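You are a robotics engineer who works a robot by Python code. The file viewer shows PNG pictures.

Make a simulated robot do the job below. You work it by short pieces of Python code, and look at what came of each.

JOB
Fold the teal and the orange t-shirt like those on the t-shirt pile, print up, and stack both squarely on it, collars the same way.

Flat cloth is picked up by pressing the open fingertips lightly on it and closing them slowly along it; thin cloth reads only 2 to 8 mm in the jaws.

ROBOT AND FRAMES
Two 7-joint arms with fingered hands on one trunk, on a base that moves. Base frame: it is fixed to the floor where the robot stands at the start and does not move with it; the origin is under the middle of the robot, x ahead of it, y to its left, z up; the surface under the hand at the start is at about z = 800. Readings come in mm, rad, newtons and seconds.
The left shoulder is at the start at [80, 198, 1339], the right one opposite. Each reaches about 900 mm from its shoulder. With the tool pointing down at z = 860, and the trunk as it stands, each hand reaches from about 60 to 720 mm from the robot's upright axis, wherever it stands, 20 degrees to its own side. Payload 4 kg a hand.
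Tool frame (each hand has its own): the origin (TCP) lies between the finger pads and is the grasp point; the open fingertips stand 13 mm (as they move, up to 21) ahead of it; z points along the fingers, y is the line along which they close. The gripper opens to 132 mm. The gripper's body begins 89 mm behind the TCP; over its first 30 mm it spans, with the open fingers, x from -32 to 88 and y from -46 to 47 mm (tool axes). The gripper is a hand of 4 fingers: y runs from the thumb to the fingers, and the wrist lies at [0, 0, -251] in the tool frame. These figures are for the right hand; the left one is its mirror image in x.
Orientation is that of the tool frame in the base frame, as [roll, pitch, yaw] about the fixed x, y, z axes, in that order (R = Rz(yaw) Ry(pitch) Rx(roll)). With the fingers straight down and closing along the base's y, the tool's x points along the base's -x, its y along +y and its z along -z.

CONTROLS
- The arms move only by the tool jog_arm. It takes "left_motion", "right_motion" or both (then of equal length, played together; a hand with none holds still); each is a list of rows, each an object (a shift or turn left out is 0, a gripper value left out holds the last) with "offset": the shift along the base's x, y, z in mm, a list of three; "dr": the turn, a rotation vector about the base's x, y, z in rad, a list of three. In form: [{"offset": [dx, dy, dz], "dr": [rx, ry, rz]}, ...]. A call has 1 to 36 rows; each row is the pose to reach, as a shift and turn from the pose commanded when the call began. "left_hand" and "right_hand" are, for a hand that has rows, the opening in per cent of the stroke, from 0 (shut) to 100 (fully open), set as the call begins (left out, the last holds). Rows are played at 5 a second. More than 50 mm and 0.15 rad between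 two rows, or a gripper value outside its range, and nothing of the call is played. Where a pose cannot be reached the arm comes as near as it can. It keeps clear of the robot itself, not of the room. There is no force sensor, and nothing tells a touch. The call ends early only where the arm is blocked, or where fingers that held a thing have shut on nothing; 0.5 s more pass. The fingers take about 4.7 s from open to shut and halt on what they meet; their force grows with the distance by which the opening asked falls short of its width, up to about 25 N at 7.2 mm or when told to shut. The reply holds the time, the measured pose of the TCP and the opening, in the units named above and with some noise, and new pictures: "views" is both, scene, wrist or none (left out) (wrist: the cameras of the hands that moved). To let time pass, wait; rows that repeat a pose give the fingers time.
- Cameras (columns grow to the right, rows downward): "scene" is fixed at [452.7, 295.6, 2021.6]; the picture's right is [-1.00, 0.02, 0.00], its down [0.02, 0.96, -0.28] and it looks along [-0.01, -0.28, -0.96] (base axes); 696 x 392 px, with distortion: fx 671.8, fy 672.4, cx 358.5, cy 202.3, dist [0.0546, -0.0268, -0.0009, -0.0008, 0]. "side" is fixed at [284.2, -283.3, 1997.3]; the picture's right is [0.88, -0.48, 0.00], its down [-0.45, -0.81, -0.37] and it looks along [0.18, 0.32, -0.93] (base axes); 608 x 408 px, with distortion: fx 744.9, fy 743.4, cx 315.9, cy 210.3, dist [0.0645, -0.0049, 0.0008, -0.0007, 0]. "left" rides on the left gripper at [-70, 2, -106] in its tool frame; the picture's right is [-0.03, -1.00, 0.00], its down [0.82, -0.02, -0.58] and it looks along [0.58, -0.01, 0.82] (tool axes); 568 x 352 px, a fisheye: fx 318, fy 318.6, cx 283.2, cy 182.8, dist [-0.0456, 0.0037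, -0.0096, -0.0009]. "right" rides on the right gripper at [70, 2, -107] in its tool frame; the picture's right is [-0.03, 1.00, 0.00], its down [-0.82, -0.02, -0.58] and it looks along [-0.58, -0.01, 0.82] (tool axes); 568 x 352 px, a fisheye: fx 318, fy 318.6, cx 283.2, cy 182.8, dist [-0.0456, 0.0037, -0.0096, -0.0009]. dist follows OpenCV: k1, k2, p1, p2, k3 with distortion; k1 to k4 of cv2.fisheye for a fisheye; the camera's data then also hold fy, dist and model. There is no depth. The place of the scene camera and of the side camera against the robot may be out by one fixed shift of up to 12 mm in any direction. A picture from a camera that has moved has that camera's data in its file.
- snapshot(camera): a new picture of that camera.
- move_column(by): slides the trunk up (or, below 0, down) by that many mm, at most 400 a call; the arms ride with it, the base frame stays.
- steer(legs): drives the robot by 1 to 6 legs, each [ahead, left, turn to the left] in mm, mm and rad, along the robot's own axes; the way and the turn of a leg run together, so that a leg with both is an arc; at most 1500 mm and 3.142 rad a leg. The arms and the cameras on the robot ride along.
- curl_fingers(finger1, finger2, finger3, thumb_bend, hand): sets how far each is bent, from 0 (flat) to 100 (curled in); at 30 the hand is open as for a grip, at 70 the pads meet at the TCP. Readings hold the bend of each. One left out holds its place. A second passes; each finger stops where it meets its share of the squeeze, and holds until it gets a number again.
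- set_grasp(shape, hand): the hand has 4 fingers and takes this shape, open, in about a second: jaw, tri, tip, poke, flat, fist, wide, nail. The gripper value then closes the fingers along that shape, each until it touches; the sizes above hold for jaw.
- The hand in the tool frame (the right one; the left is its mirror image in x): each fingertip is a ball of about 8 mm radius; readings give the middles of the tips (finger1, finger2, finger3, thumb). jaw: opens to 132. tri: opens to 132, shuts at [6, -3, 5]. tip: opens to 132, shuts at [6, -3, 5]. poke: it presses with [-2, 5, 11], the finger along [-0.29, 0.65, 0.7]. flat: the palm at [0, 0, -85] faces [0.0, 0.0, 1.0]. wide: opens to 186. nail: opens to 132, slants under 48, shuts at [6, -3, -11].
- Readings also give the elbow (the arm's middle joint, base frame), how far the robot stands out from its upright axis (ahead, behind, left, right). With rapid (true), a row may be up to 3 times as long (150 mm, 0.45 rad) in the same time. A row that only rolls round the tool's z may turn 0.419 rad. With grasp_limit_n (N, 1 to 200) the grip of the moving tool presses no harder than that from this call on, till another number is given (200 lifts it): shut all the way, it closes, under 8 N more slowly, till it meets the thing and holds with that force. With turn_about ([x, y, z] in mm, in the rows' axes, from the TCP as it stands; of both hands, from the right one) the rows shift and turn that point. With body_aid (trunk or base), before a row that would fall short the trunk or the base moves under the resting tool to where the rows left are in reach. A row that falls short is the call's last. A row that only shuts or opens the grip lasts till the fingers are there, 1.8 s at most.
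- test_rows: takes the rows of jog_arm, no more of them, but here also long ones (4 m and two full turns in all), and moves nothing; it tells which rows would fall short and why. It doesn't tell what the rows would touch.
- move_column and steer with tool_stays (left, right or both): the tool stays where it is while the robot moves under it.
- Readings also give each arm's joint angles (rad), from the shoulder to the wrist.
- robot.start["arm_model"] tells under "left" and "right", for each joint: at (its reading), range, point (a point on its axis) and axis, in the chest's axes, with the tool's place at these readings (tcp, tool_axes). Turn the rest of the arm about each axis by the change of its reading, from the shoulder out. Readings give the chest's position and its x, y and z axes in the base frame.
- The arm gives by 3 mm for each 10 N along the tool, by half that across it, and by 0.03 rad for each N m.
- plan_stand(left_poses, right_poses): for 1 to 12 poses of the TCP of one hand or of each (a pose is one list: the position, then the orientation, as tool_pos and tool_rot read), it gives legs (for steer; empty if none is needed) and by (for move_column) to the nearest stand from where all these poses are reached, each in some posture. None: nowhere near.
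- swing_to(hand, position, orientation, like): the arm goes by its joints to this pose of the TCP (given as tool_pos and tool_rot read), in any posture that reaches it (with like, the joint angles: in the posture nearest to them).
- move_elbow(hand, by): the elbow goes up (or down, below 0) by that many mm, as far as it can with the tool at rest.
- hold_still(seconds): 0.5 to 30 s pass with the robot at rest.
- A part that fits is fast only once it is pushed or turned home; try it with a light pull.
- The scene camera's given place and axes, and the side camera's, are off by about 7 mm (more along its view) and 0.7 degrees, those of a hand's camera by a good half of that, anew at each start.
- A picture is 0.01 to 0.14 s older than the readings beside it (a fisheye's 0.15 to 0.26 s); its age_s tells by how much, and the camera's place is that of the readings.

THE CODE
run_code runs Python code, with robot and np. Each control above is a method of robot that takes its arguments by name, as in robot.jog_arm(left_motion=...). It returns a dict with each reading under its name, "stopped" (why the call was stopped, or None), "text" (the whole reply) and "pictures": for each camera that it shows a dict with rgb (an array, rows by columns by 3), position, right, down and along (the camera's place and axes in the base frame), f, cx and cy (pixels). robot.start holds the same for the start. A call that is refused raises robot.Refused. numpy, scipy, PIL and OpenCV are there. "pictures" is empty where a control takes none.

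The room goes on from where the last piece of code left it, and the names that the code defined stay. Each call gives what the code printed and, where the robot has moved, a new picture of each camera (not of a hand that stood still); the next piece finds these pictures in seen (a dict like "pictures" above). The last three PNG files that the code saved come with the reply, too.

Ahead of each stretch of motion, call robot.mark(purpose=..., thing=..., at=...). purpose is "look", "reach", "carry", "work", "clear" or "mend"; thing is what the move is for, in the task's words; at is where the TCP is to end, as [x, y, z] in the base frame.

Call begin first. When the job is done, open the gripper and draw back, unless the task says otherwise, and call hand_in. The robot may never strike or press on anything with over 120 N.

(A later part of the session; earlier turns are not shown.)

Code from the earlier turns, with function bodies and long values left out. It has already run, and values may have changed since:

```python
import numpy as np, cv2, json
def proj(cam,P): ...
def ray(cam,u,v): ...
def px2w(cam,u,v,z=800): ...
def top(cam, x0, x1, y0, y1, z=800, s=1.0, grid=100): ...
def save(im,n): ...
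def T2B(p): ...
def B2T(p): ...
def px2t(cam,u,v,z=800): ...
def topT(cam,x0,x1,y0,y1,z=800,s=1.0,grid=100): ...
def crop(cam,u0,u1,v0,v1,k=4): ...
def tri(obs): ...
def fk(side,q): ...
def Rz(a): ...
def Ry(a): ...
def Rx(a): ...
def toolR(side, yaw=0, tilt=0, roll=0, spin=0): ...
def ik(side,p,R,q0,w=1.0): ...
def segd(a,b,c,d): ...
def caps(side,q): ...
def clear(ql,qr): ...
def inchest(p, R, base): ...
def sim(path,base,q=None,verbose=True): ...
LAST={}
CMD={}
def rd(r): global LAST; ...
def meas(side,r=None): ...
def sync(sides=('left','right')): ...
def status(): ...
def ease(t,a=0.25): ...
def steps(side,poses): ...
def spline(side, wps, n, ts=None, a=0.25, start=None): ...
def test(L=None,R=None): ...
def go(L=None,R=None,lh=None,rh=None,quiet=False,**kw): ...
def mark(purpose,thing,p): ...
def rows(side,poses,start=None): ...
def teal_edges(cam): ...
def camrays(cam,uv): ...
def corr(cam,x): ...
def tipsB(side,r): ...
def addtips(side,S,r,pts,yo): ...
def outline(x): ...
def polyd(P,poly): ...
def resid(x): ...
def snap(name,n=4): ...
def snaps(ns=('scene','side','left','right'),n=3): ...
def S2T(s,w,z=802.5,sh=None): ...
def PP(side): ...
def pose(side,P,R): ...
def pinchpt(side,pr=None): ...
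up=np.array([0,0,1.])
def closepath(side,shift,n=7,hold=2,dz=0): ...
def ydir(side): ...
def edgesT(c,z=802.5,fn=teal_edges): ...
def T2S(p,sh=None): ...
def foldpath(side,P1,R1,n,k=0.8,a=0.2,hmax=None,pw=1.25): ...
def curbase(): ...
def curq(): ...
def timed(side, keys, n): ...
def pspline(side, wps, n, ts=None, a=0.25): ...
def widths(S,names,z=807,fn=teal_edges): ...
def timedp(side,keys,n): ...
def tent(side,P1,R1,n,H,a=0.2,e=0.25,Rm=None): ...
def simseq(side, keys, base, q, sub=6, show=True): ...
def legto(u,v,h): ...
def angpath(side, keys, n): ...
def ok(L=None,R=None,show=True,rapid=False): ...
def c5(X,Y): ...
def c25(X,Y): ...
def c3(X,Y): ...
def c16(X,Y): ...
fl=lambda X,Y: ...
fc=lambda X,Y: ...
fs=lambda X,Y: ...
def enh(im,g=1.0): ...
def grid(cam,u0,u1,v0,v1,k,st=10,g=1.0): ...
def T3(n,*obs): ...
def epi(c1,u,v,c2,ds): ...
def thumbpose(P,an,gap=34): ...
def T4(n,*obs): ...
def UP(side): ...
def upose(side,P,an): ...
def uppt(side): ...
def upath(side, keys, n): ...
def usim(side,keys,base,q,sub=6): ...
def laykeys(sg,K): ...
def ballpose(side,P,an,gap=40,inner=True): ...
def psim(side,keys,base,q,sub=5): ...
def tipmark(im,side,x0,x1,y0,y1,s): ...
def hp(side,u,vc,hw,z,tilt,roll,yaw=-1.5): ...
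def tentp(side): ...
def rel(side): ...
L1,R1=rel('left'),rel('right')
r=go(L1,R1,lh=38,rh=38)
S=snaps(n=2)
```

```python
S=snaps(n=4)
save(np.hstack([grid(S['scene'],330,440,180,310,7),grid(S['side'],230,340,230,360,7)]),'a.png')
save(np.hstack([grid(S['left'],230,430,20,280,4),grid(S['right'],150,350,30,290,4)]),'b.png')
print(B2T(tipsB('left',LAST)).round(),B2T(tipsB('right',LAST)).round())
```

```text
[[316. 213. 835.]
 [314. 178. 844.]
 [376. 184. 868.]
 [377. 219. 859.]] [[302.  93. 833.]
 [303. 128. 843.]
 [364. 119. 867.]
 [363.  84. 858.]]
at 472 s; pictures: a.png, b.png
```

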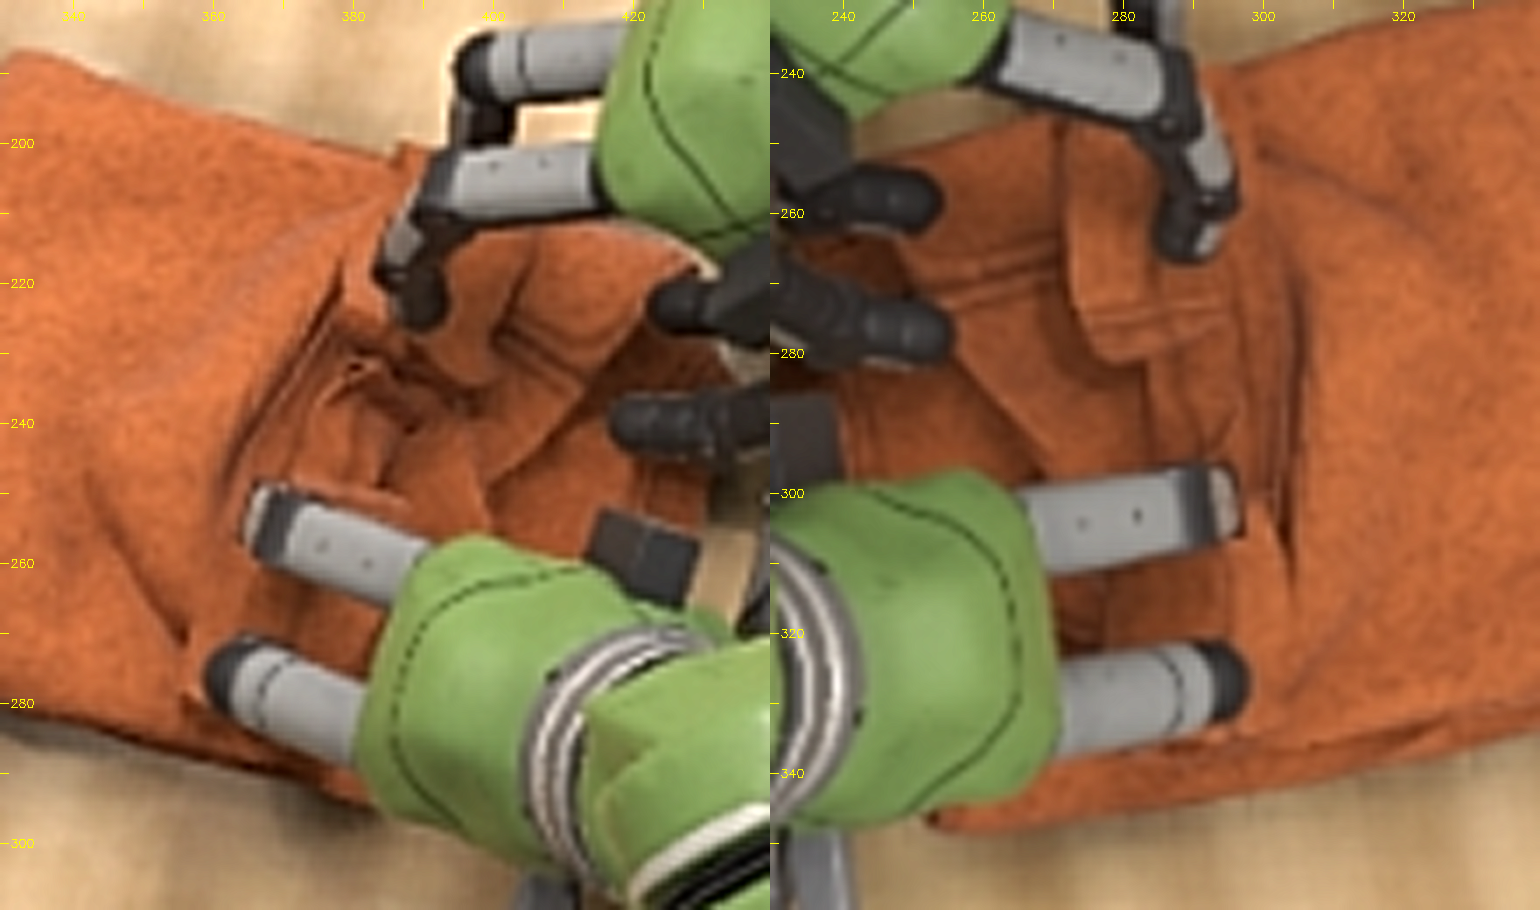

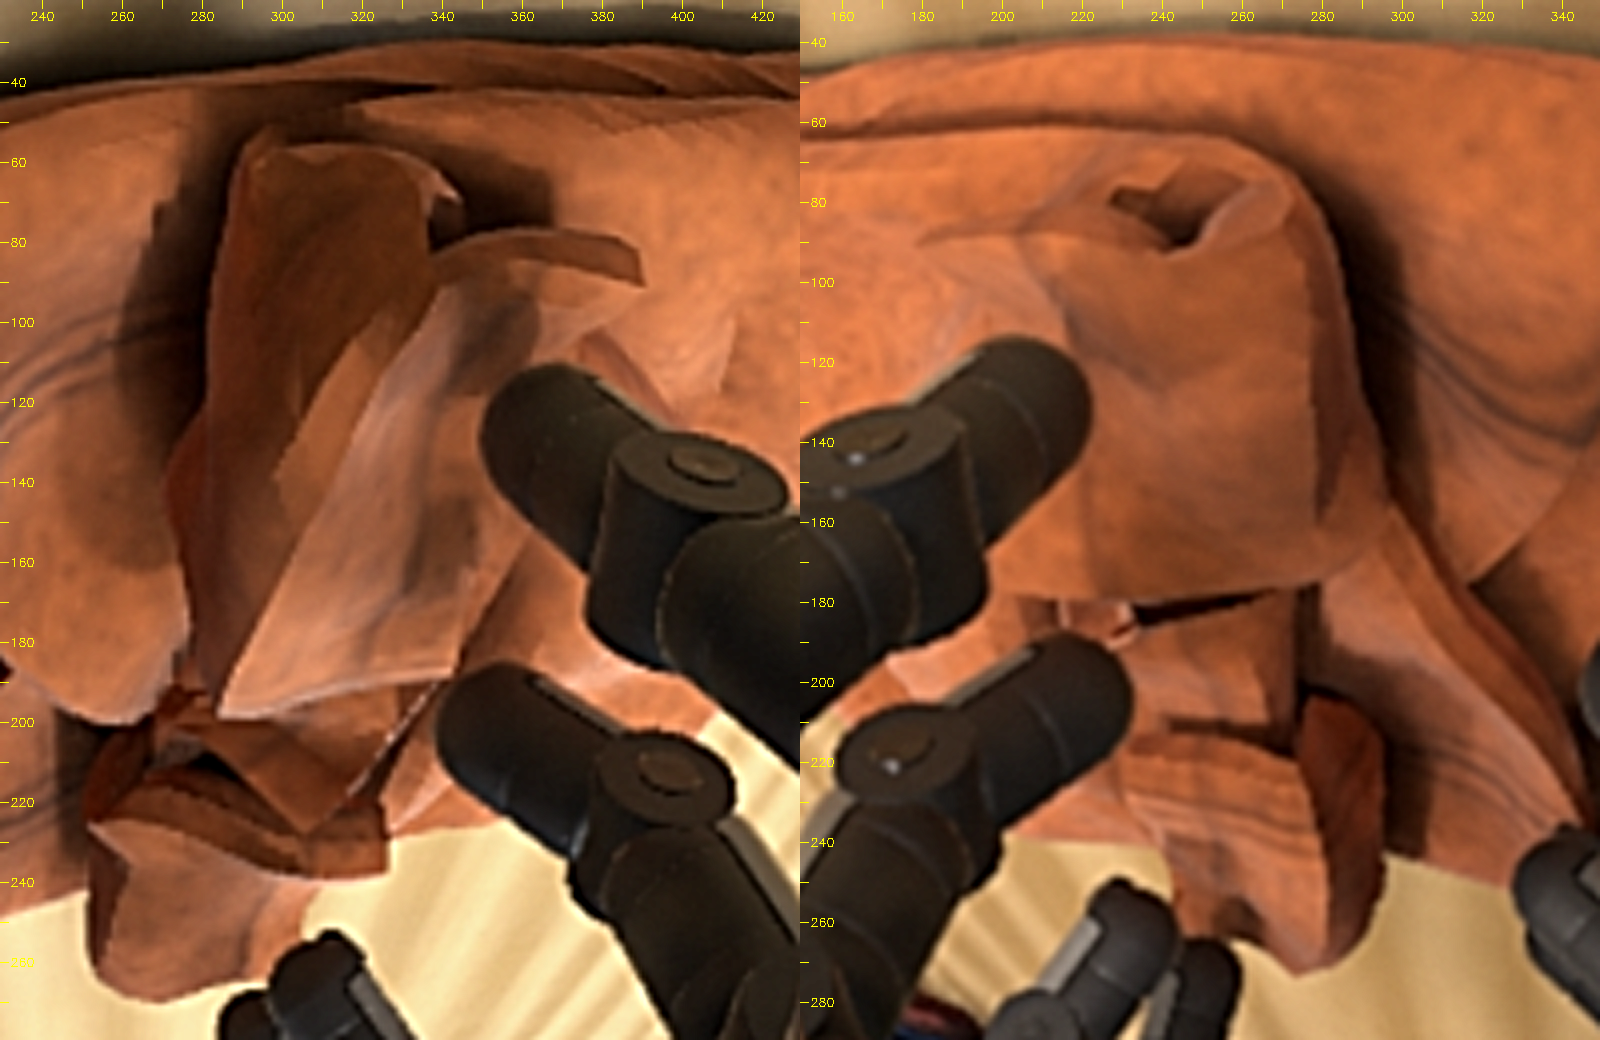

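```python
def swp(side):
    sg=1 if side=='left' else -1; p=CMD[side][0]
    return angpath(side,[(0,p,-1.5,22,-sg*15,-sg*90),(2,p+[-4,0,-3],-1.5,22,-sg*15,-sg*90),(9,p+[-46,0,-4],-1.5,22,-sg*15,-sg*90),(14,p+[-45,sg*22,48],-1.5,34,-sg*15,-sg*90)],14)
L1,R1=swp('left'),swp('right')
assert ok(L1,R1)
mark('work','orange t-shirt',L1[8][0])
r=go(L1,R1)
S=snaps(n=2)
save(np.hstack([topT(S['scene'],230,600,0,300,s=2.5,z=812,grid=50),topT(S['side'],230,600,0,300,s=2.5,z=812,grid=50)]),'a.png')
save(np.vstack([crop(S['left'],0,568,0,352,2),crop(S['right'],0,568,0,352,2)]),'b.png')
```

```text
t 475.5 stopped None base [38.2, 142.8, -0.32] chest [39.5, 141.7, 1178.1]
left [298.4 221.9 904.6] err [-0.6 -0.1  0.6] rot err [ 0.002 -0.005  0.   ] gap 51.9 bend [55.0, 55.0, 55.0, 54.0] q [-0.65 -0.9   0.74  2.57  2.19  2.22 -0.18] elbow [-26. 419. 902.]
right [285.5  82.7 903.2] err [-0.5 -0.3  0.2] rot err [-0.002 -0.007  0.001] gap 50.7 bend [55.0, 55.0, 55.0, 55.0] q [-0.87 -0.88  0.72  2.58  1.97  2.31 -0.04] elbow [  -5. -143.  900.]
at 475 s; pictures: scene, right, left, side, a.png, b.png
```

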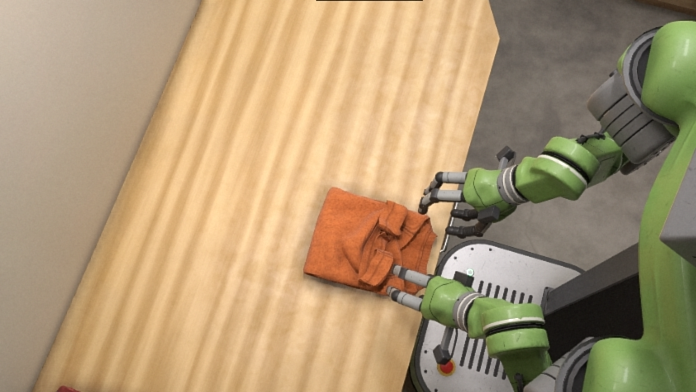

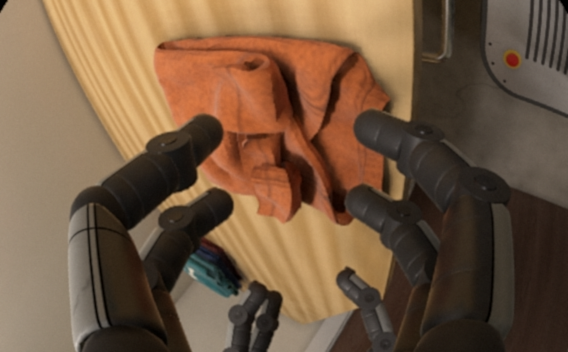

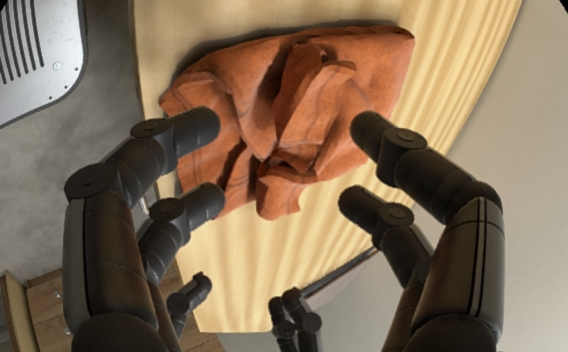

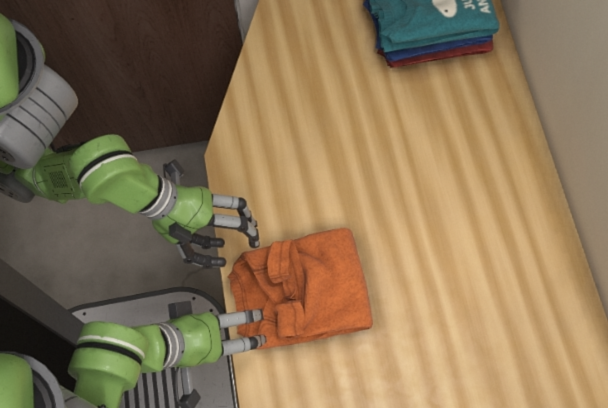

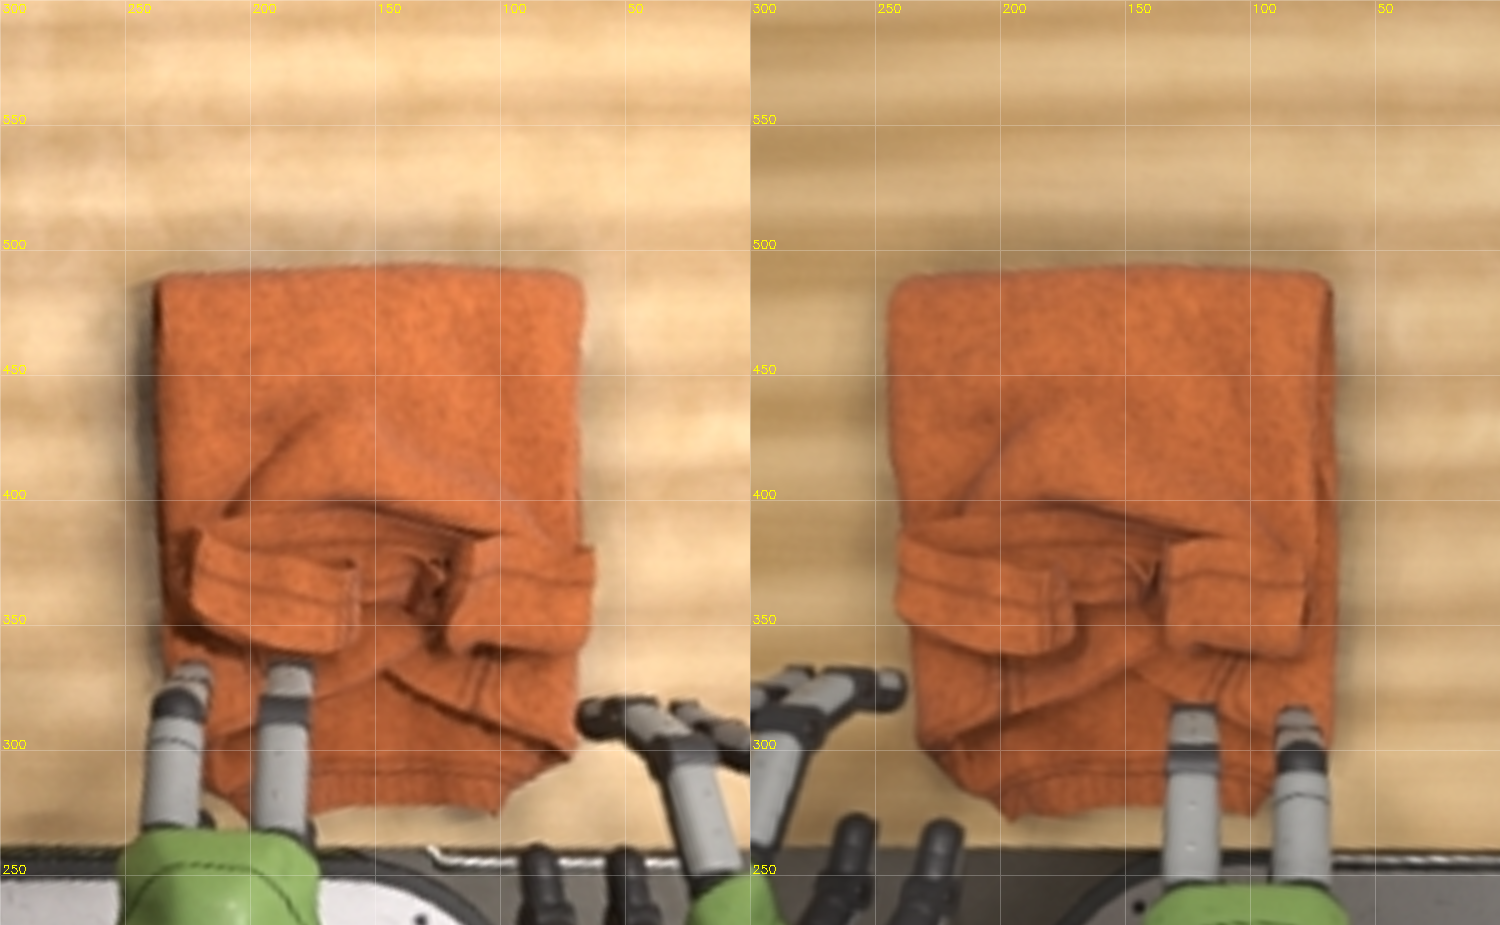

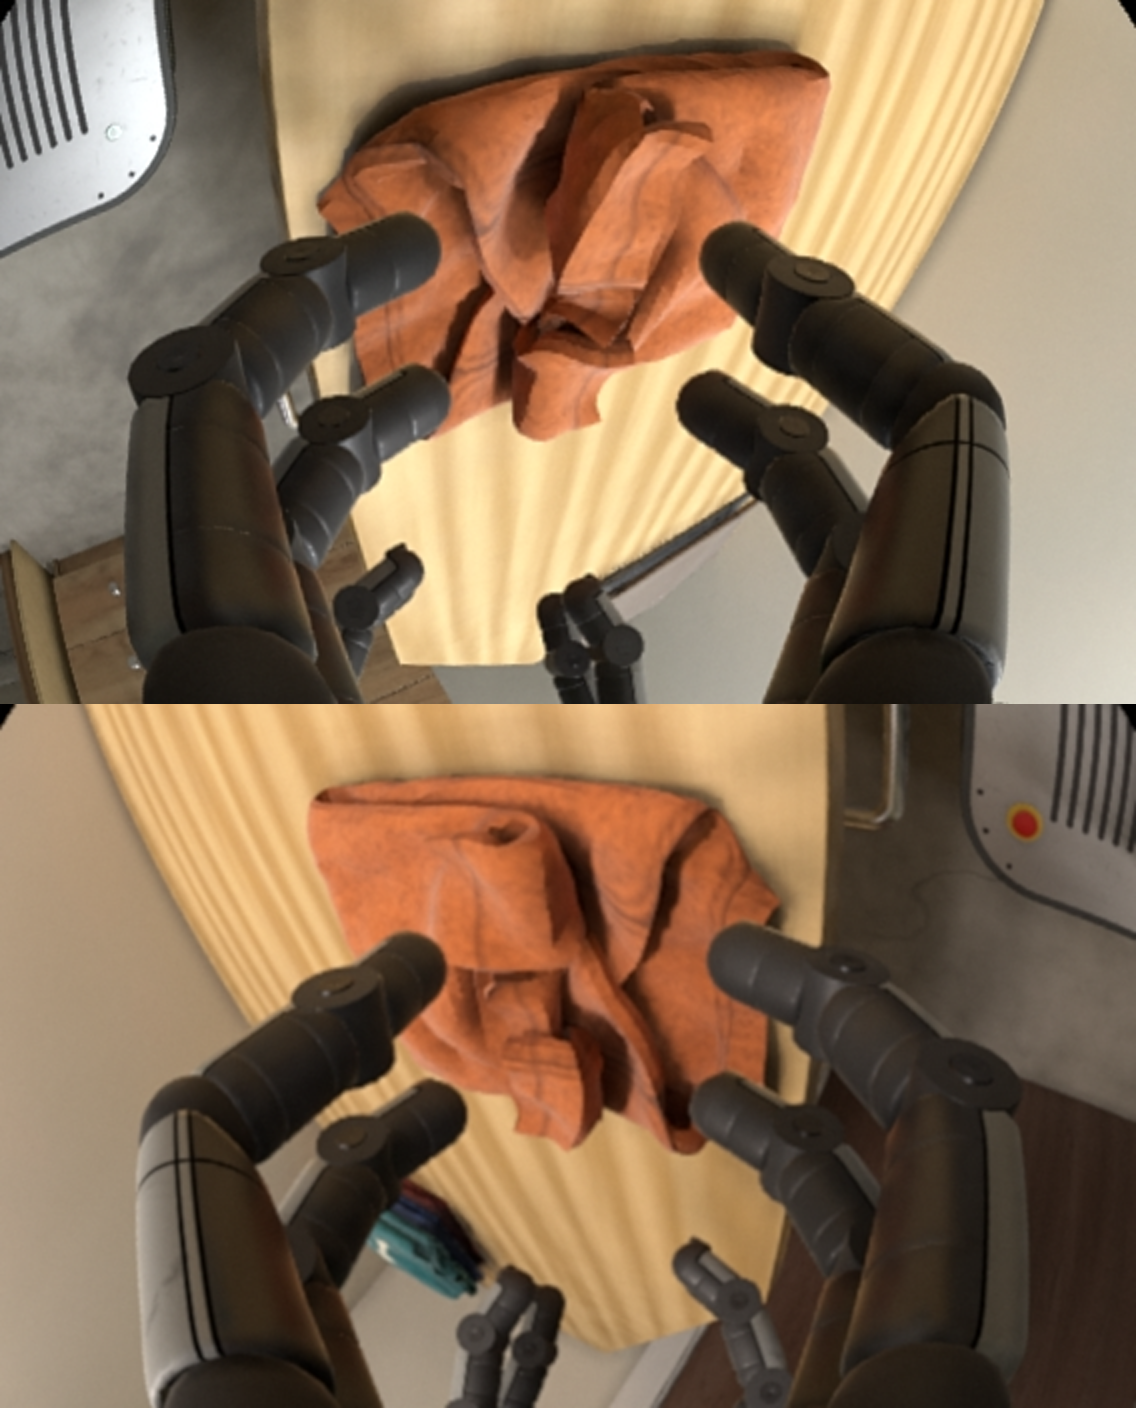

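```python
mark('mend','orange t-shirt',(360,200,840))
r=rd(robot.steer(legs=[legto(-190,215,0)])); sync(); status(); print(curbase())
GAP=86
def farpose(side,u,z,tilt=2,roll=14,vc=153,hw=61):
    sg=1 if side=='left' else -1; an=(-1,tilt,-sg*roll,-sg*90); R=toolR(side,*an)
    y=R[:,1]*np.sign(R[0,1])
    return (np.array([u,vc+sg*hw,z])-R@UP(side)-y*(GAP/2+8),)+an
def appr(side):
    sg=1 if side=='left' else -1
    return angpath(side,[(0,(0,0,0),-1.5,34,-sg*15,-sg*90),(11,)+farpose(side,405,880,8),(15,)+farpose(side,414,850),(18,)+farpose(side,413,831)],18)
L1,R1=appr('left'),appr('right')
print(L1[-1][0],R1[-1][0])
sim([{'left':l,'right':r_} for l,r_ in list(zip(L1,R1))[2::5]],curbase(),curq())
assert ok(L1,R1)
r=go(L1,R1,lh=65,rh=65)
print(B2T(tipsB('left',LAST)).round(),B2T(tipsB('right',LAST)).round())
S=snaps(n=2)
save(np.hstack([topT(S['scene'],230,600,0,300,s=2.5,z=825,grid=50),topT(S['side'],230,600,0,300,s=2.5,z=825,grid=50)]),'a.png')
save(np.vstack([crop(S['left'],0,568,0,352,2),crop(S['right'],0,568,0,352,2)]),'b.png')
```

```text
t 477.5 stopped None base [-114.2, 260.9, -0.323] chest [-112.3, 264.5, 1177.8]
left [115.5 288.9 904.5] err [0. 0. 0.] rot err [0. 0. 0.] gap 51.9 bend [55.0, 55.0, 55.0, 54.0] q [-0.65 -0.9   0.73  2.58  2.2   2.22 -0.17] elbow [-208.  487.  901.]
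right [102.6 149.8 903.3] err [0. 0. 0.] rot err [0. 0. 0.] gap 50.7 bend [55.0, 55.0, 55.0, 55.0] q [-0.87 -0.88  0.72  2.58  1.97  2.31 -0.04] elbow [-187.  -75.  899.]
(np.float64(-191.26756407908402), np.float64(211.014617814154), np.float64(0.043463217274409875), 1177.8)
[361.57313071 198.20807641 838.4761129 ] [362.15558875 109.57707543 838.4761129 ]
l e=0,0.00 q=[-0.5  -0.8   0.94  2.31  2.22  2.36 -0.36] el=[-166.  438.  900.] | r e=0,0.00 q=[-0.54 -0.8   0.88  2.37  2.14  2.4  -0.33] el=[-172.  -23.  896.] |  clr 60
l e=0,0.00 q=[-0.37 -0.15  1.08  1.42  2.18  2.64 -0.64] el=[ 10. 362. 940.] | r e=0,0.00 q=[-0.14 -0.3   1.19  1.45  2.2   2.71 -0.84] el=[ -9.  28. 940.] |  clr 25
l e=0,0.00 q=[-0.32  0.23  0.9   1.03  2.25  2.68 -0.7 ] el=[ 83. 344. 975.] | r e=0,0.00 q=[-0.08  0.07  1.1   0.98  2.19  2.78 -0.98] el=[ 67.  28. 978.] |  clr 18
l e=0,0.00 q=[-0.31  0.26  0.79  1.03  2.33  2.59 -0.65] el=[ 84. 346. 963.] | r e=0,0.00 q=[-0.08  0.1   0.98  1.01  2.26  2.7  -0.93] el=[ 70.  27. 963.] |  clr 19
t 482.3 stopped None base [-114.2, 260.9, -0.323] chest [-108.3, 262.2, 1181.1]
left [362.9 197.7 838.1] err [ 1.4 -0.5 -0.4] rot err [ 0.    -0.002  0.003] gap 82.1 bend [44.0, 44.0, 44.0, 45.0] q [-0.32  0.21  0.87  0.98  2.37  2.53 -0.6 ] elbow [ 81. 349. 970.]
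right [363.1 109.5 837.8] err [ 1.  -0.1 -0.7] rot err [-0.     0.003 -0.002] gap 82.7 bend [44.0, 44.0, 44.0, 45.0] q [-0.07  0.06  1.04  0.97  2.29  2.66 -0.9 ] elbow [ 66.  30. 969.]
[[313. 215. 828.]
 [311. 179. 836.]
 [414. 179. 839.]
 [414. 213. 831.]] [[312.  95. 827.]
 [314. 129. 835.]
 [414. 126. 838.]
 [414.  91. 830.]]
at 482 s; pictures: scene, right, left, side, a.png, b.png
```

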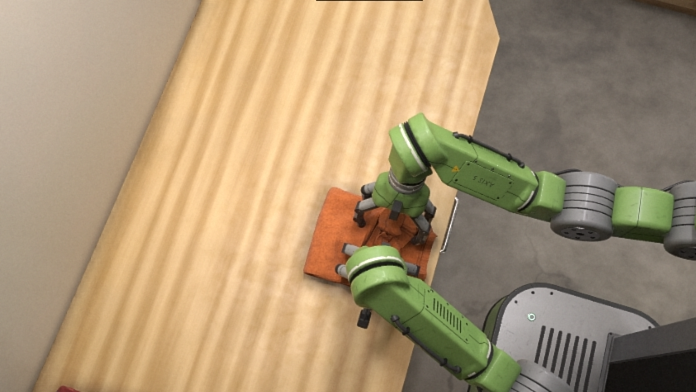

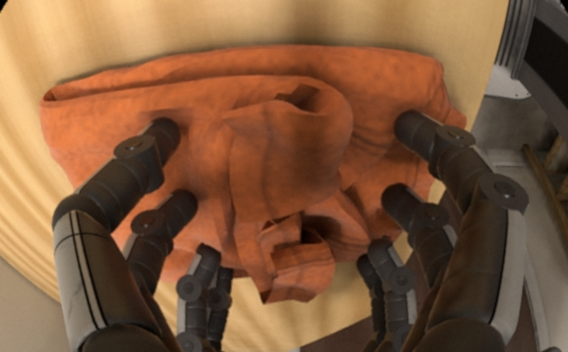

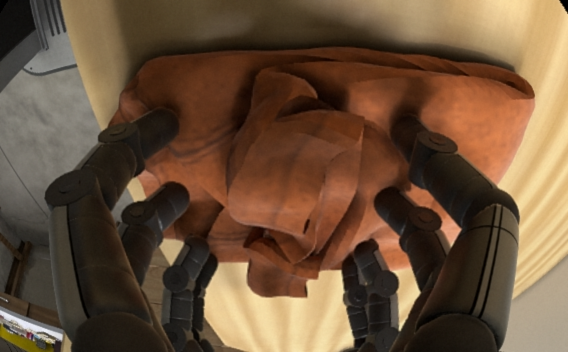

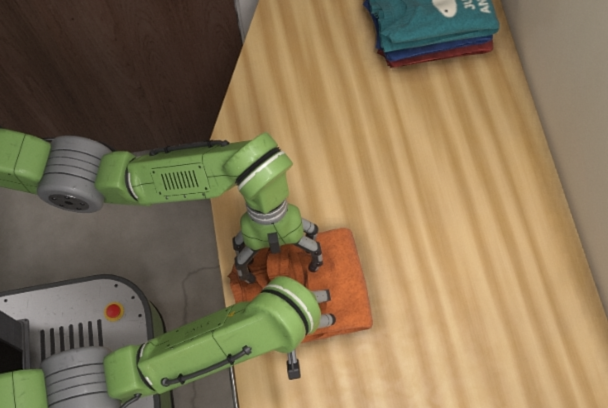

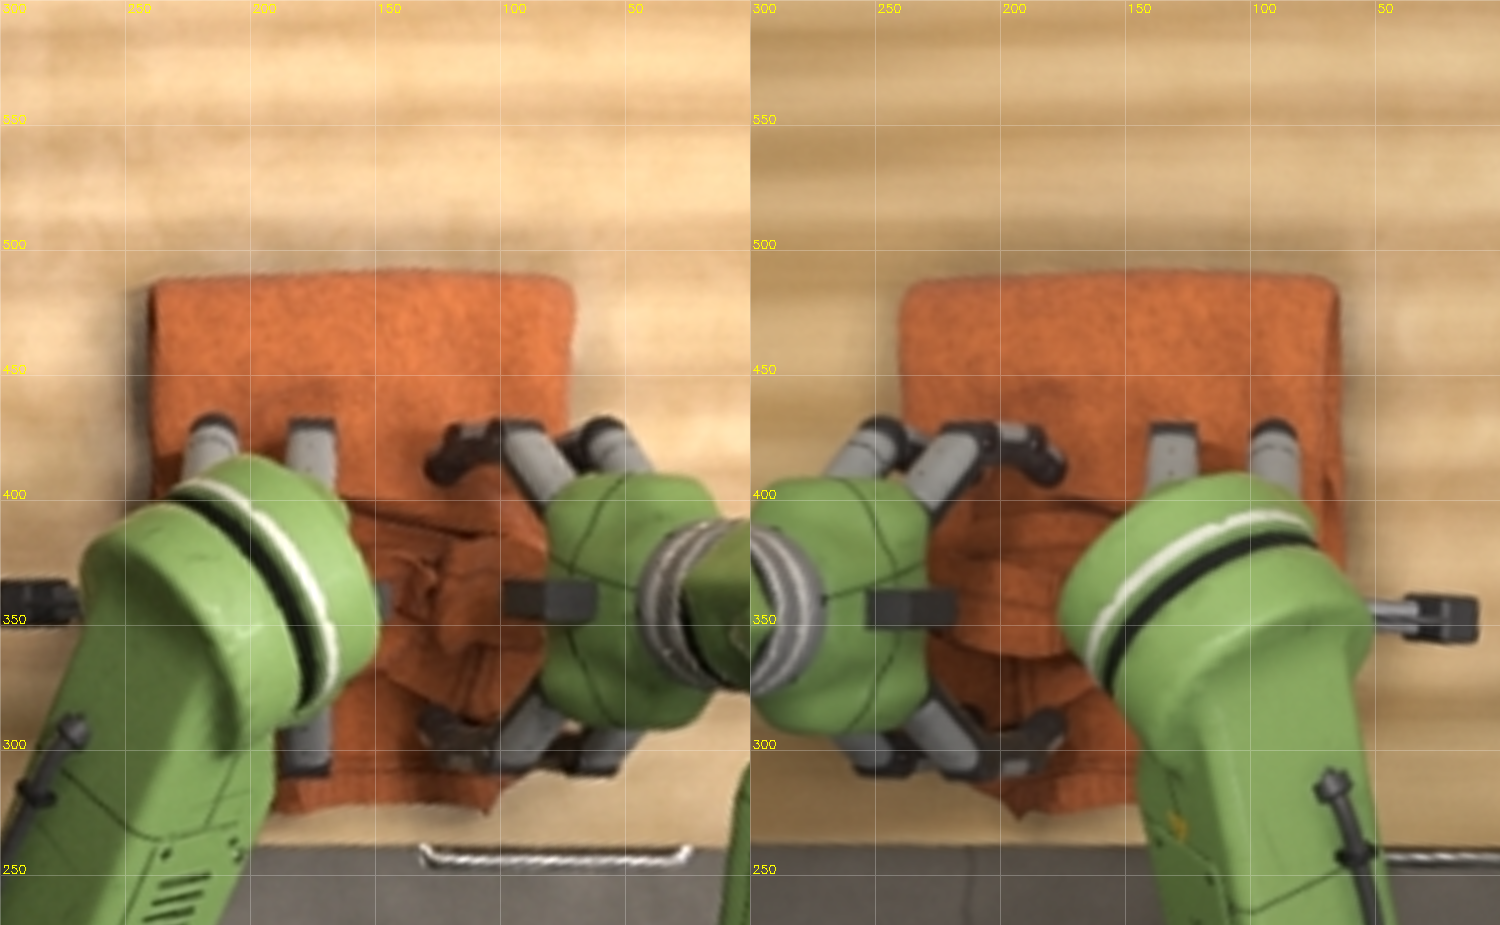

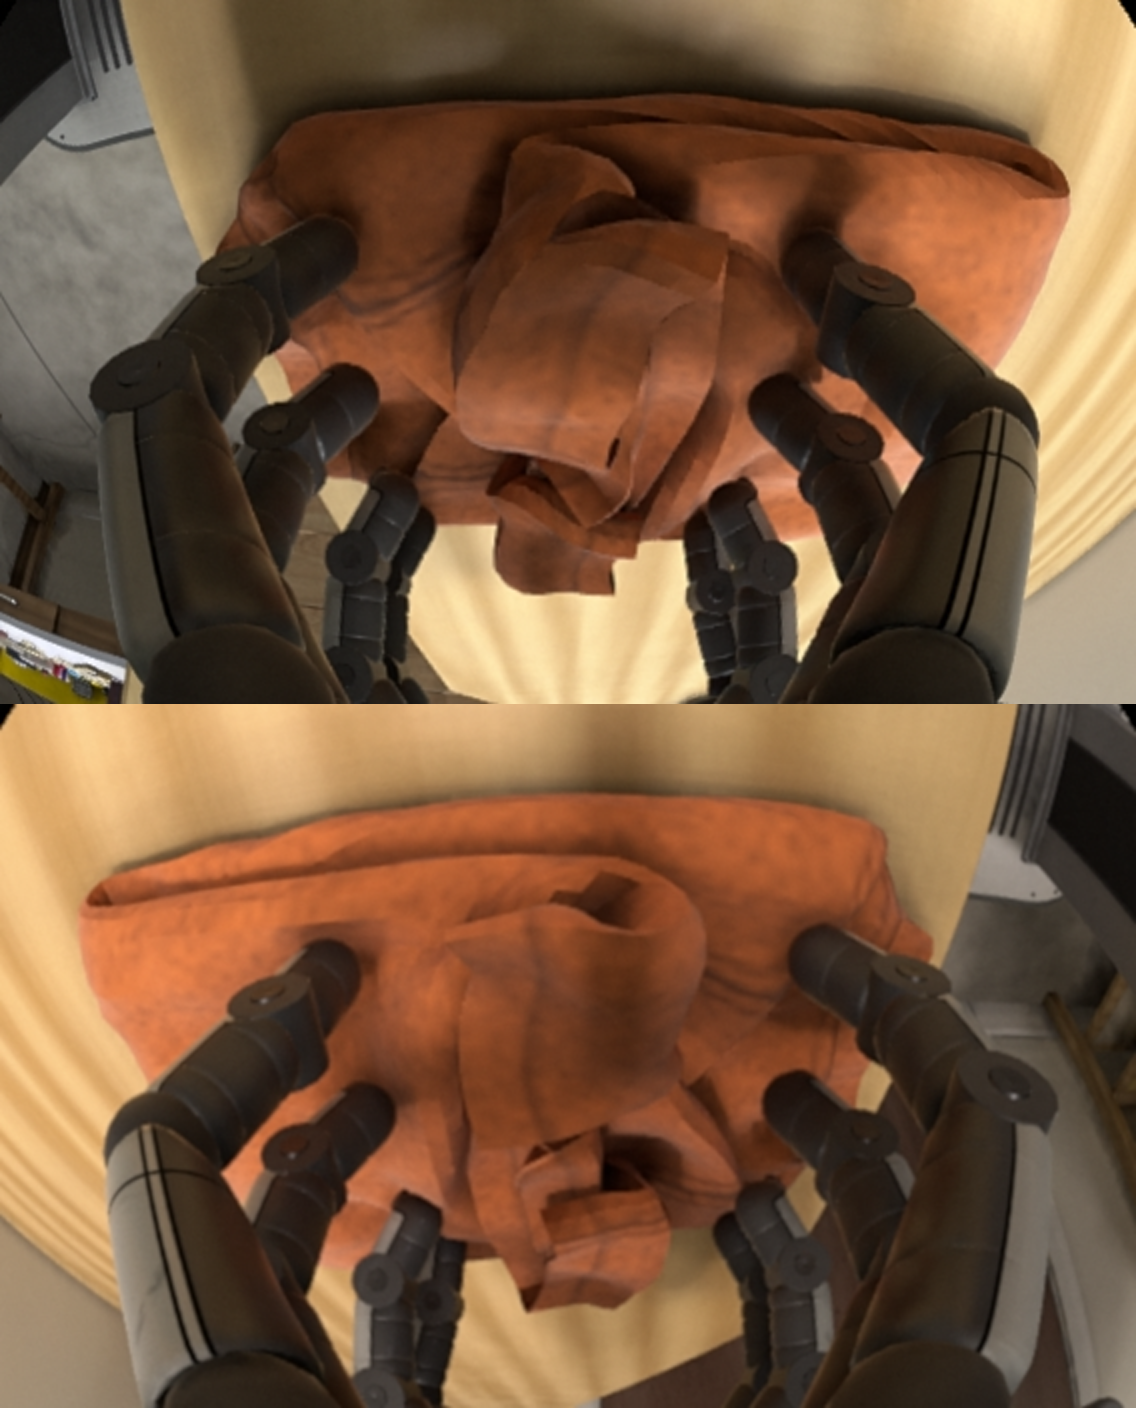

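```python
def scoop(side,K,n):
    return angpath(side,[(0,)+farpose(side,0,0)]+[(row,)+farpose(side,u,z) for row,u,z in K],n)
K=[(4,392,830),(7,370,833),(11,338,842)]
L1,R1=scoop('left',K,11),scoop('right',K,11)
assert ok(L1,R1)
mark('mend','orange t-shirt',L1[-1][0])
r=go(L1,R1,quiet=True)
S=snaps(n=2)
save(np.hstack([topT(S['scene'],200,570,0,300,s=2.5,z=825,grid=50),topT(S['side'],200,570,0,300,s=2.5,z=825,grid=50)]),'a.png')
save(np.vstack([crop(S['left'],0,568,0,352,2),crop(S['right'],0,568,0,352,2)]),'b.png')
```

```text
at 485 s; pictures: scene, right, left, side, a.png, b.png
```

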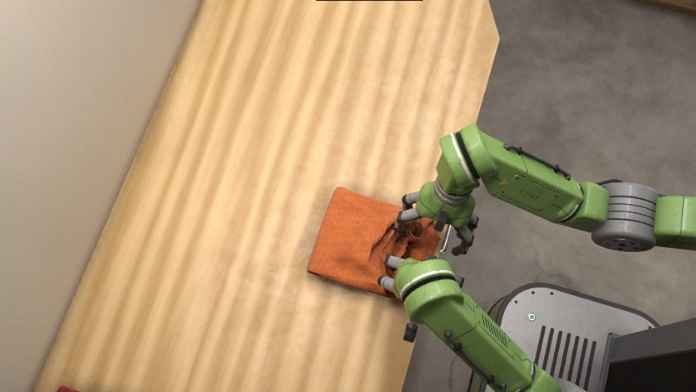

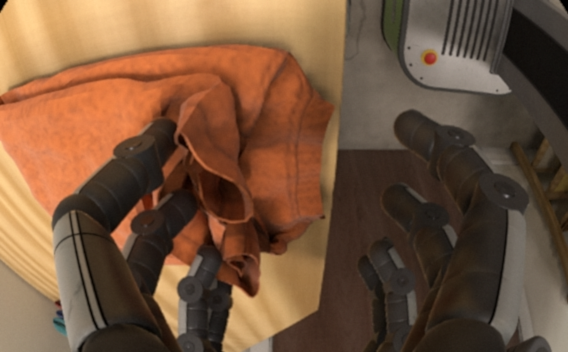

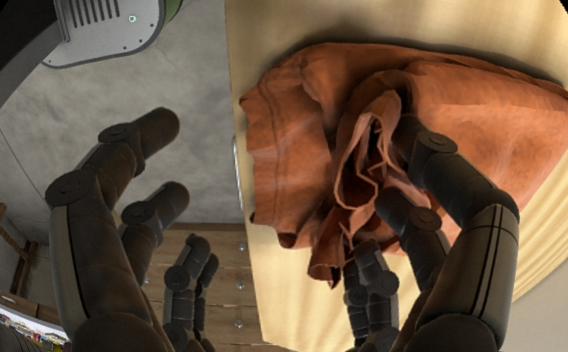

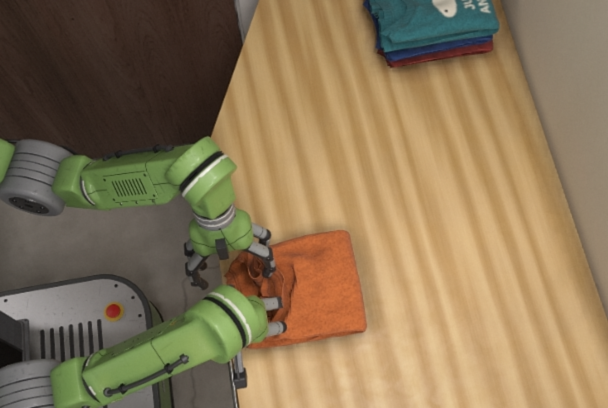

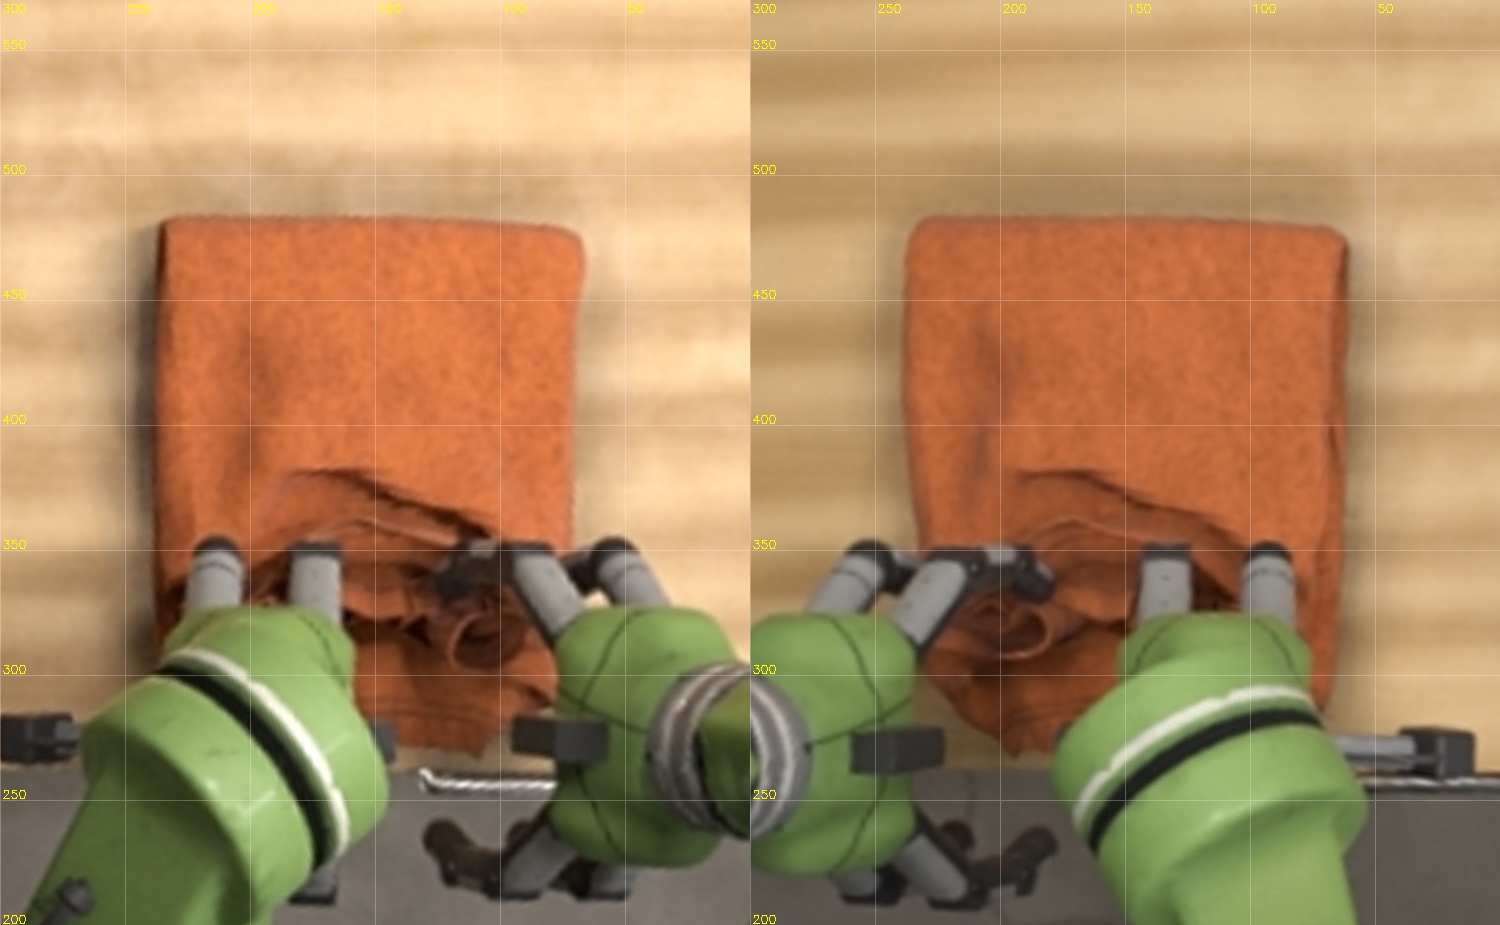

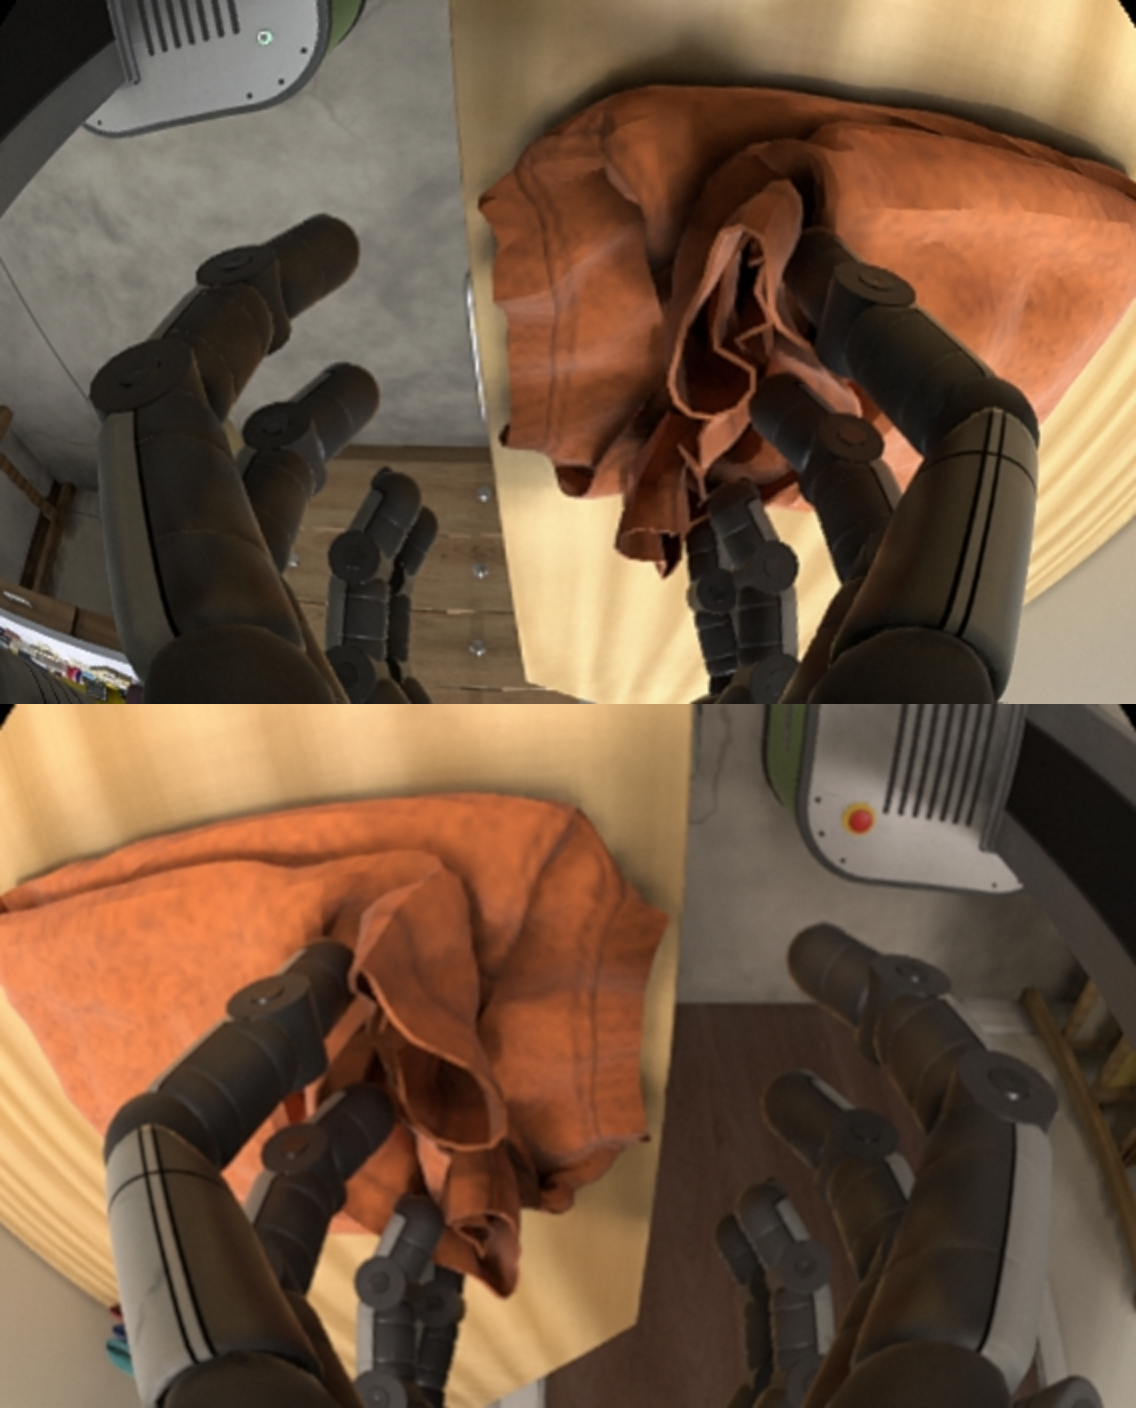

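```python
K=[(4,312,839),(9,272,835),(11,258,838),(15,250,885)]
L1,R1=scoop('left',K,15),scoop('right',K,15)
assert ok(L1,R1)
r=go(L1,R1,quiet=True)
S=snaps(n=2)
save(np.hstack([topT(S['scene'],200,570,0,300,s=2.5,z=820,grid=50),topT(S['side'],200,570,0,300,s=2.5,z=820,grid=50)]),'a.png')
save(np.vstack([crop(S['left'],0,568,0,352,2),crop(S['right'],0,568,0,352,2)]),'b.png')
```

```text
right hand would fall short: row 14, 15 (row 14: joint 3, 6 at its end (1 is at the shoulder); short by 13.0 mm and 0.0 rad; the last pose is in reach with the trunk moved by 50.0 mm; with body_aid the robot looks for a place from which the rows are in reach)
Traceback (most recent call last):
  File "code138", line 4, in <module>
    assert ok(L1,R1)
           ~~^^^^^^^
AssertionError
at 485 s; pictures: scene, side
```

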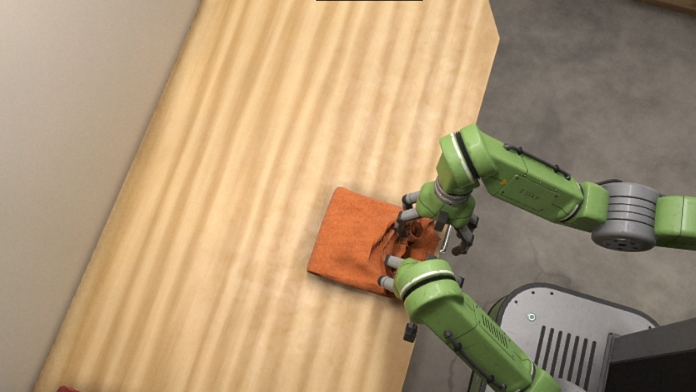

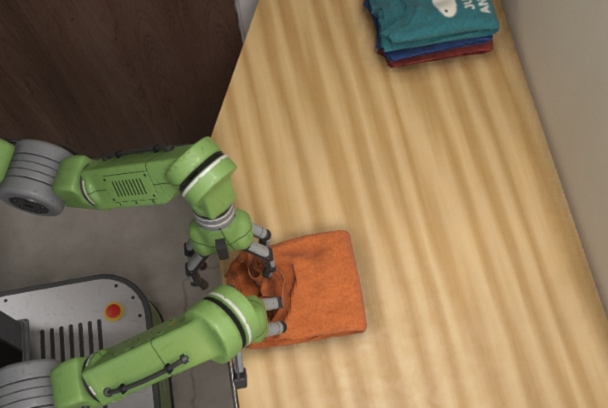

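```python
def scoop(side,K,n):
    return angpath(side,[(0,)+farpose(side,0,0)]+[(row,)+farpose(side,u,z,t) for row,u,z,t in K],n)
K=[(4,312,839,4),(9,272,835,9),(11,258,838,12),(15,250,888,20)]
L1,R1=scoop('left',K,15),scoop('right',K,15)
assert ok(L1,R1)
r=go(L1,R1,quiet=True)
S=snaps(n=2)
save(np.hstack([topT(S['scene'],200,570,0,300,s=2.5,z=820,grid=50),topT(S['side'],200,570,0,300,s=2.5,z=820,grid=50)]),'a.png')
save(np.vstack([crop(S['left'],0,568,0,352,2),crop(S['right'],0,568,0,352,2)]),'b.png')
```

```text
at 489 s; pictures: scene, right, left, side, a.png, b.png
```

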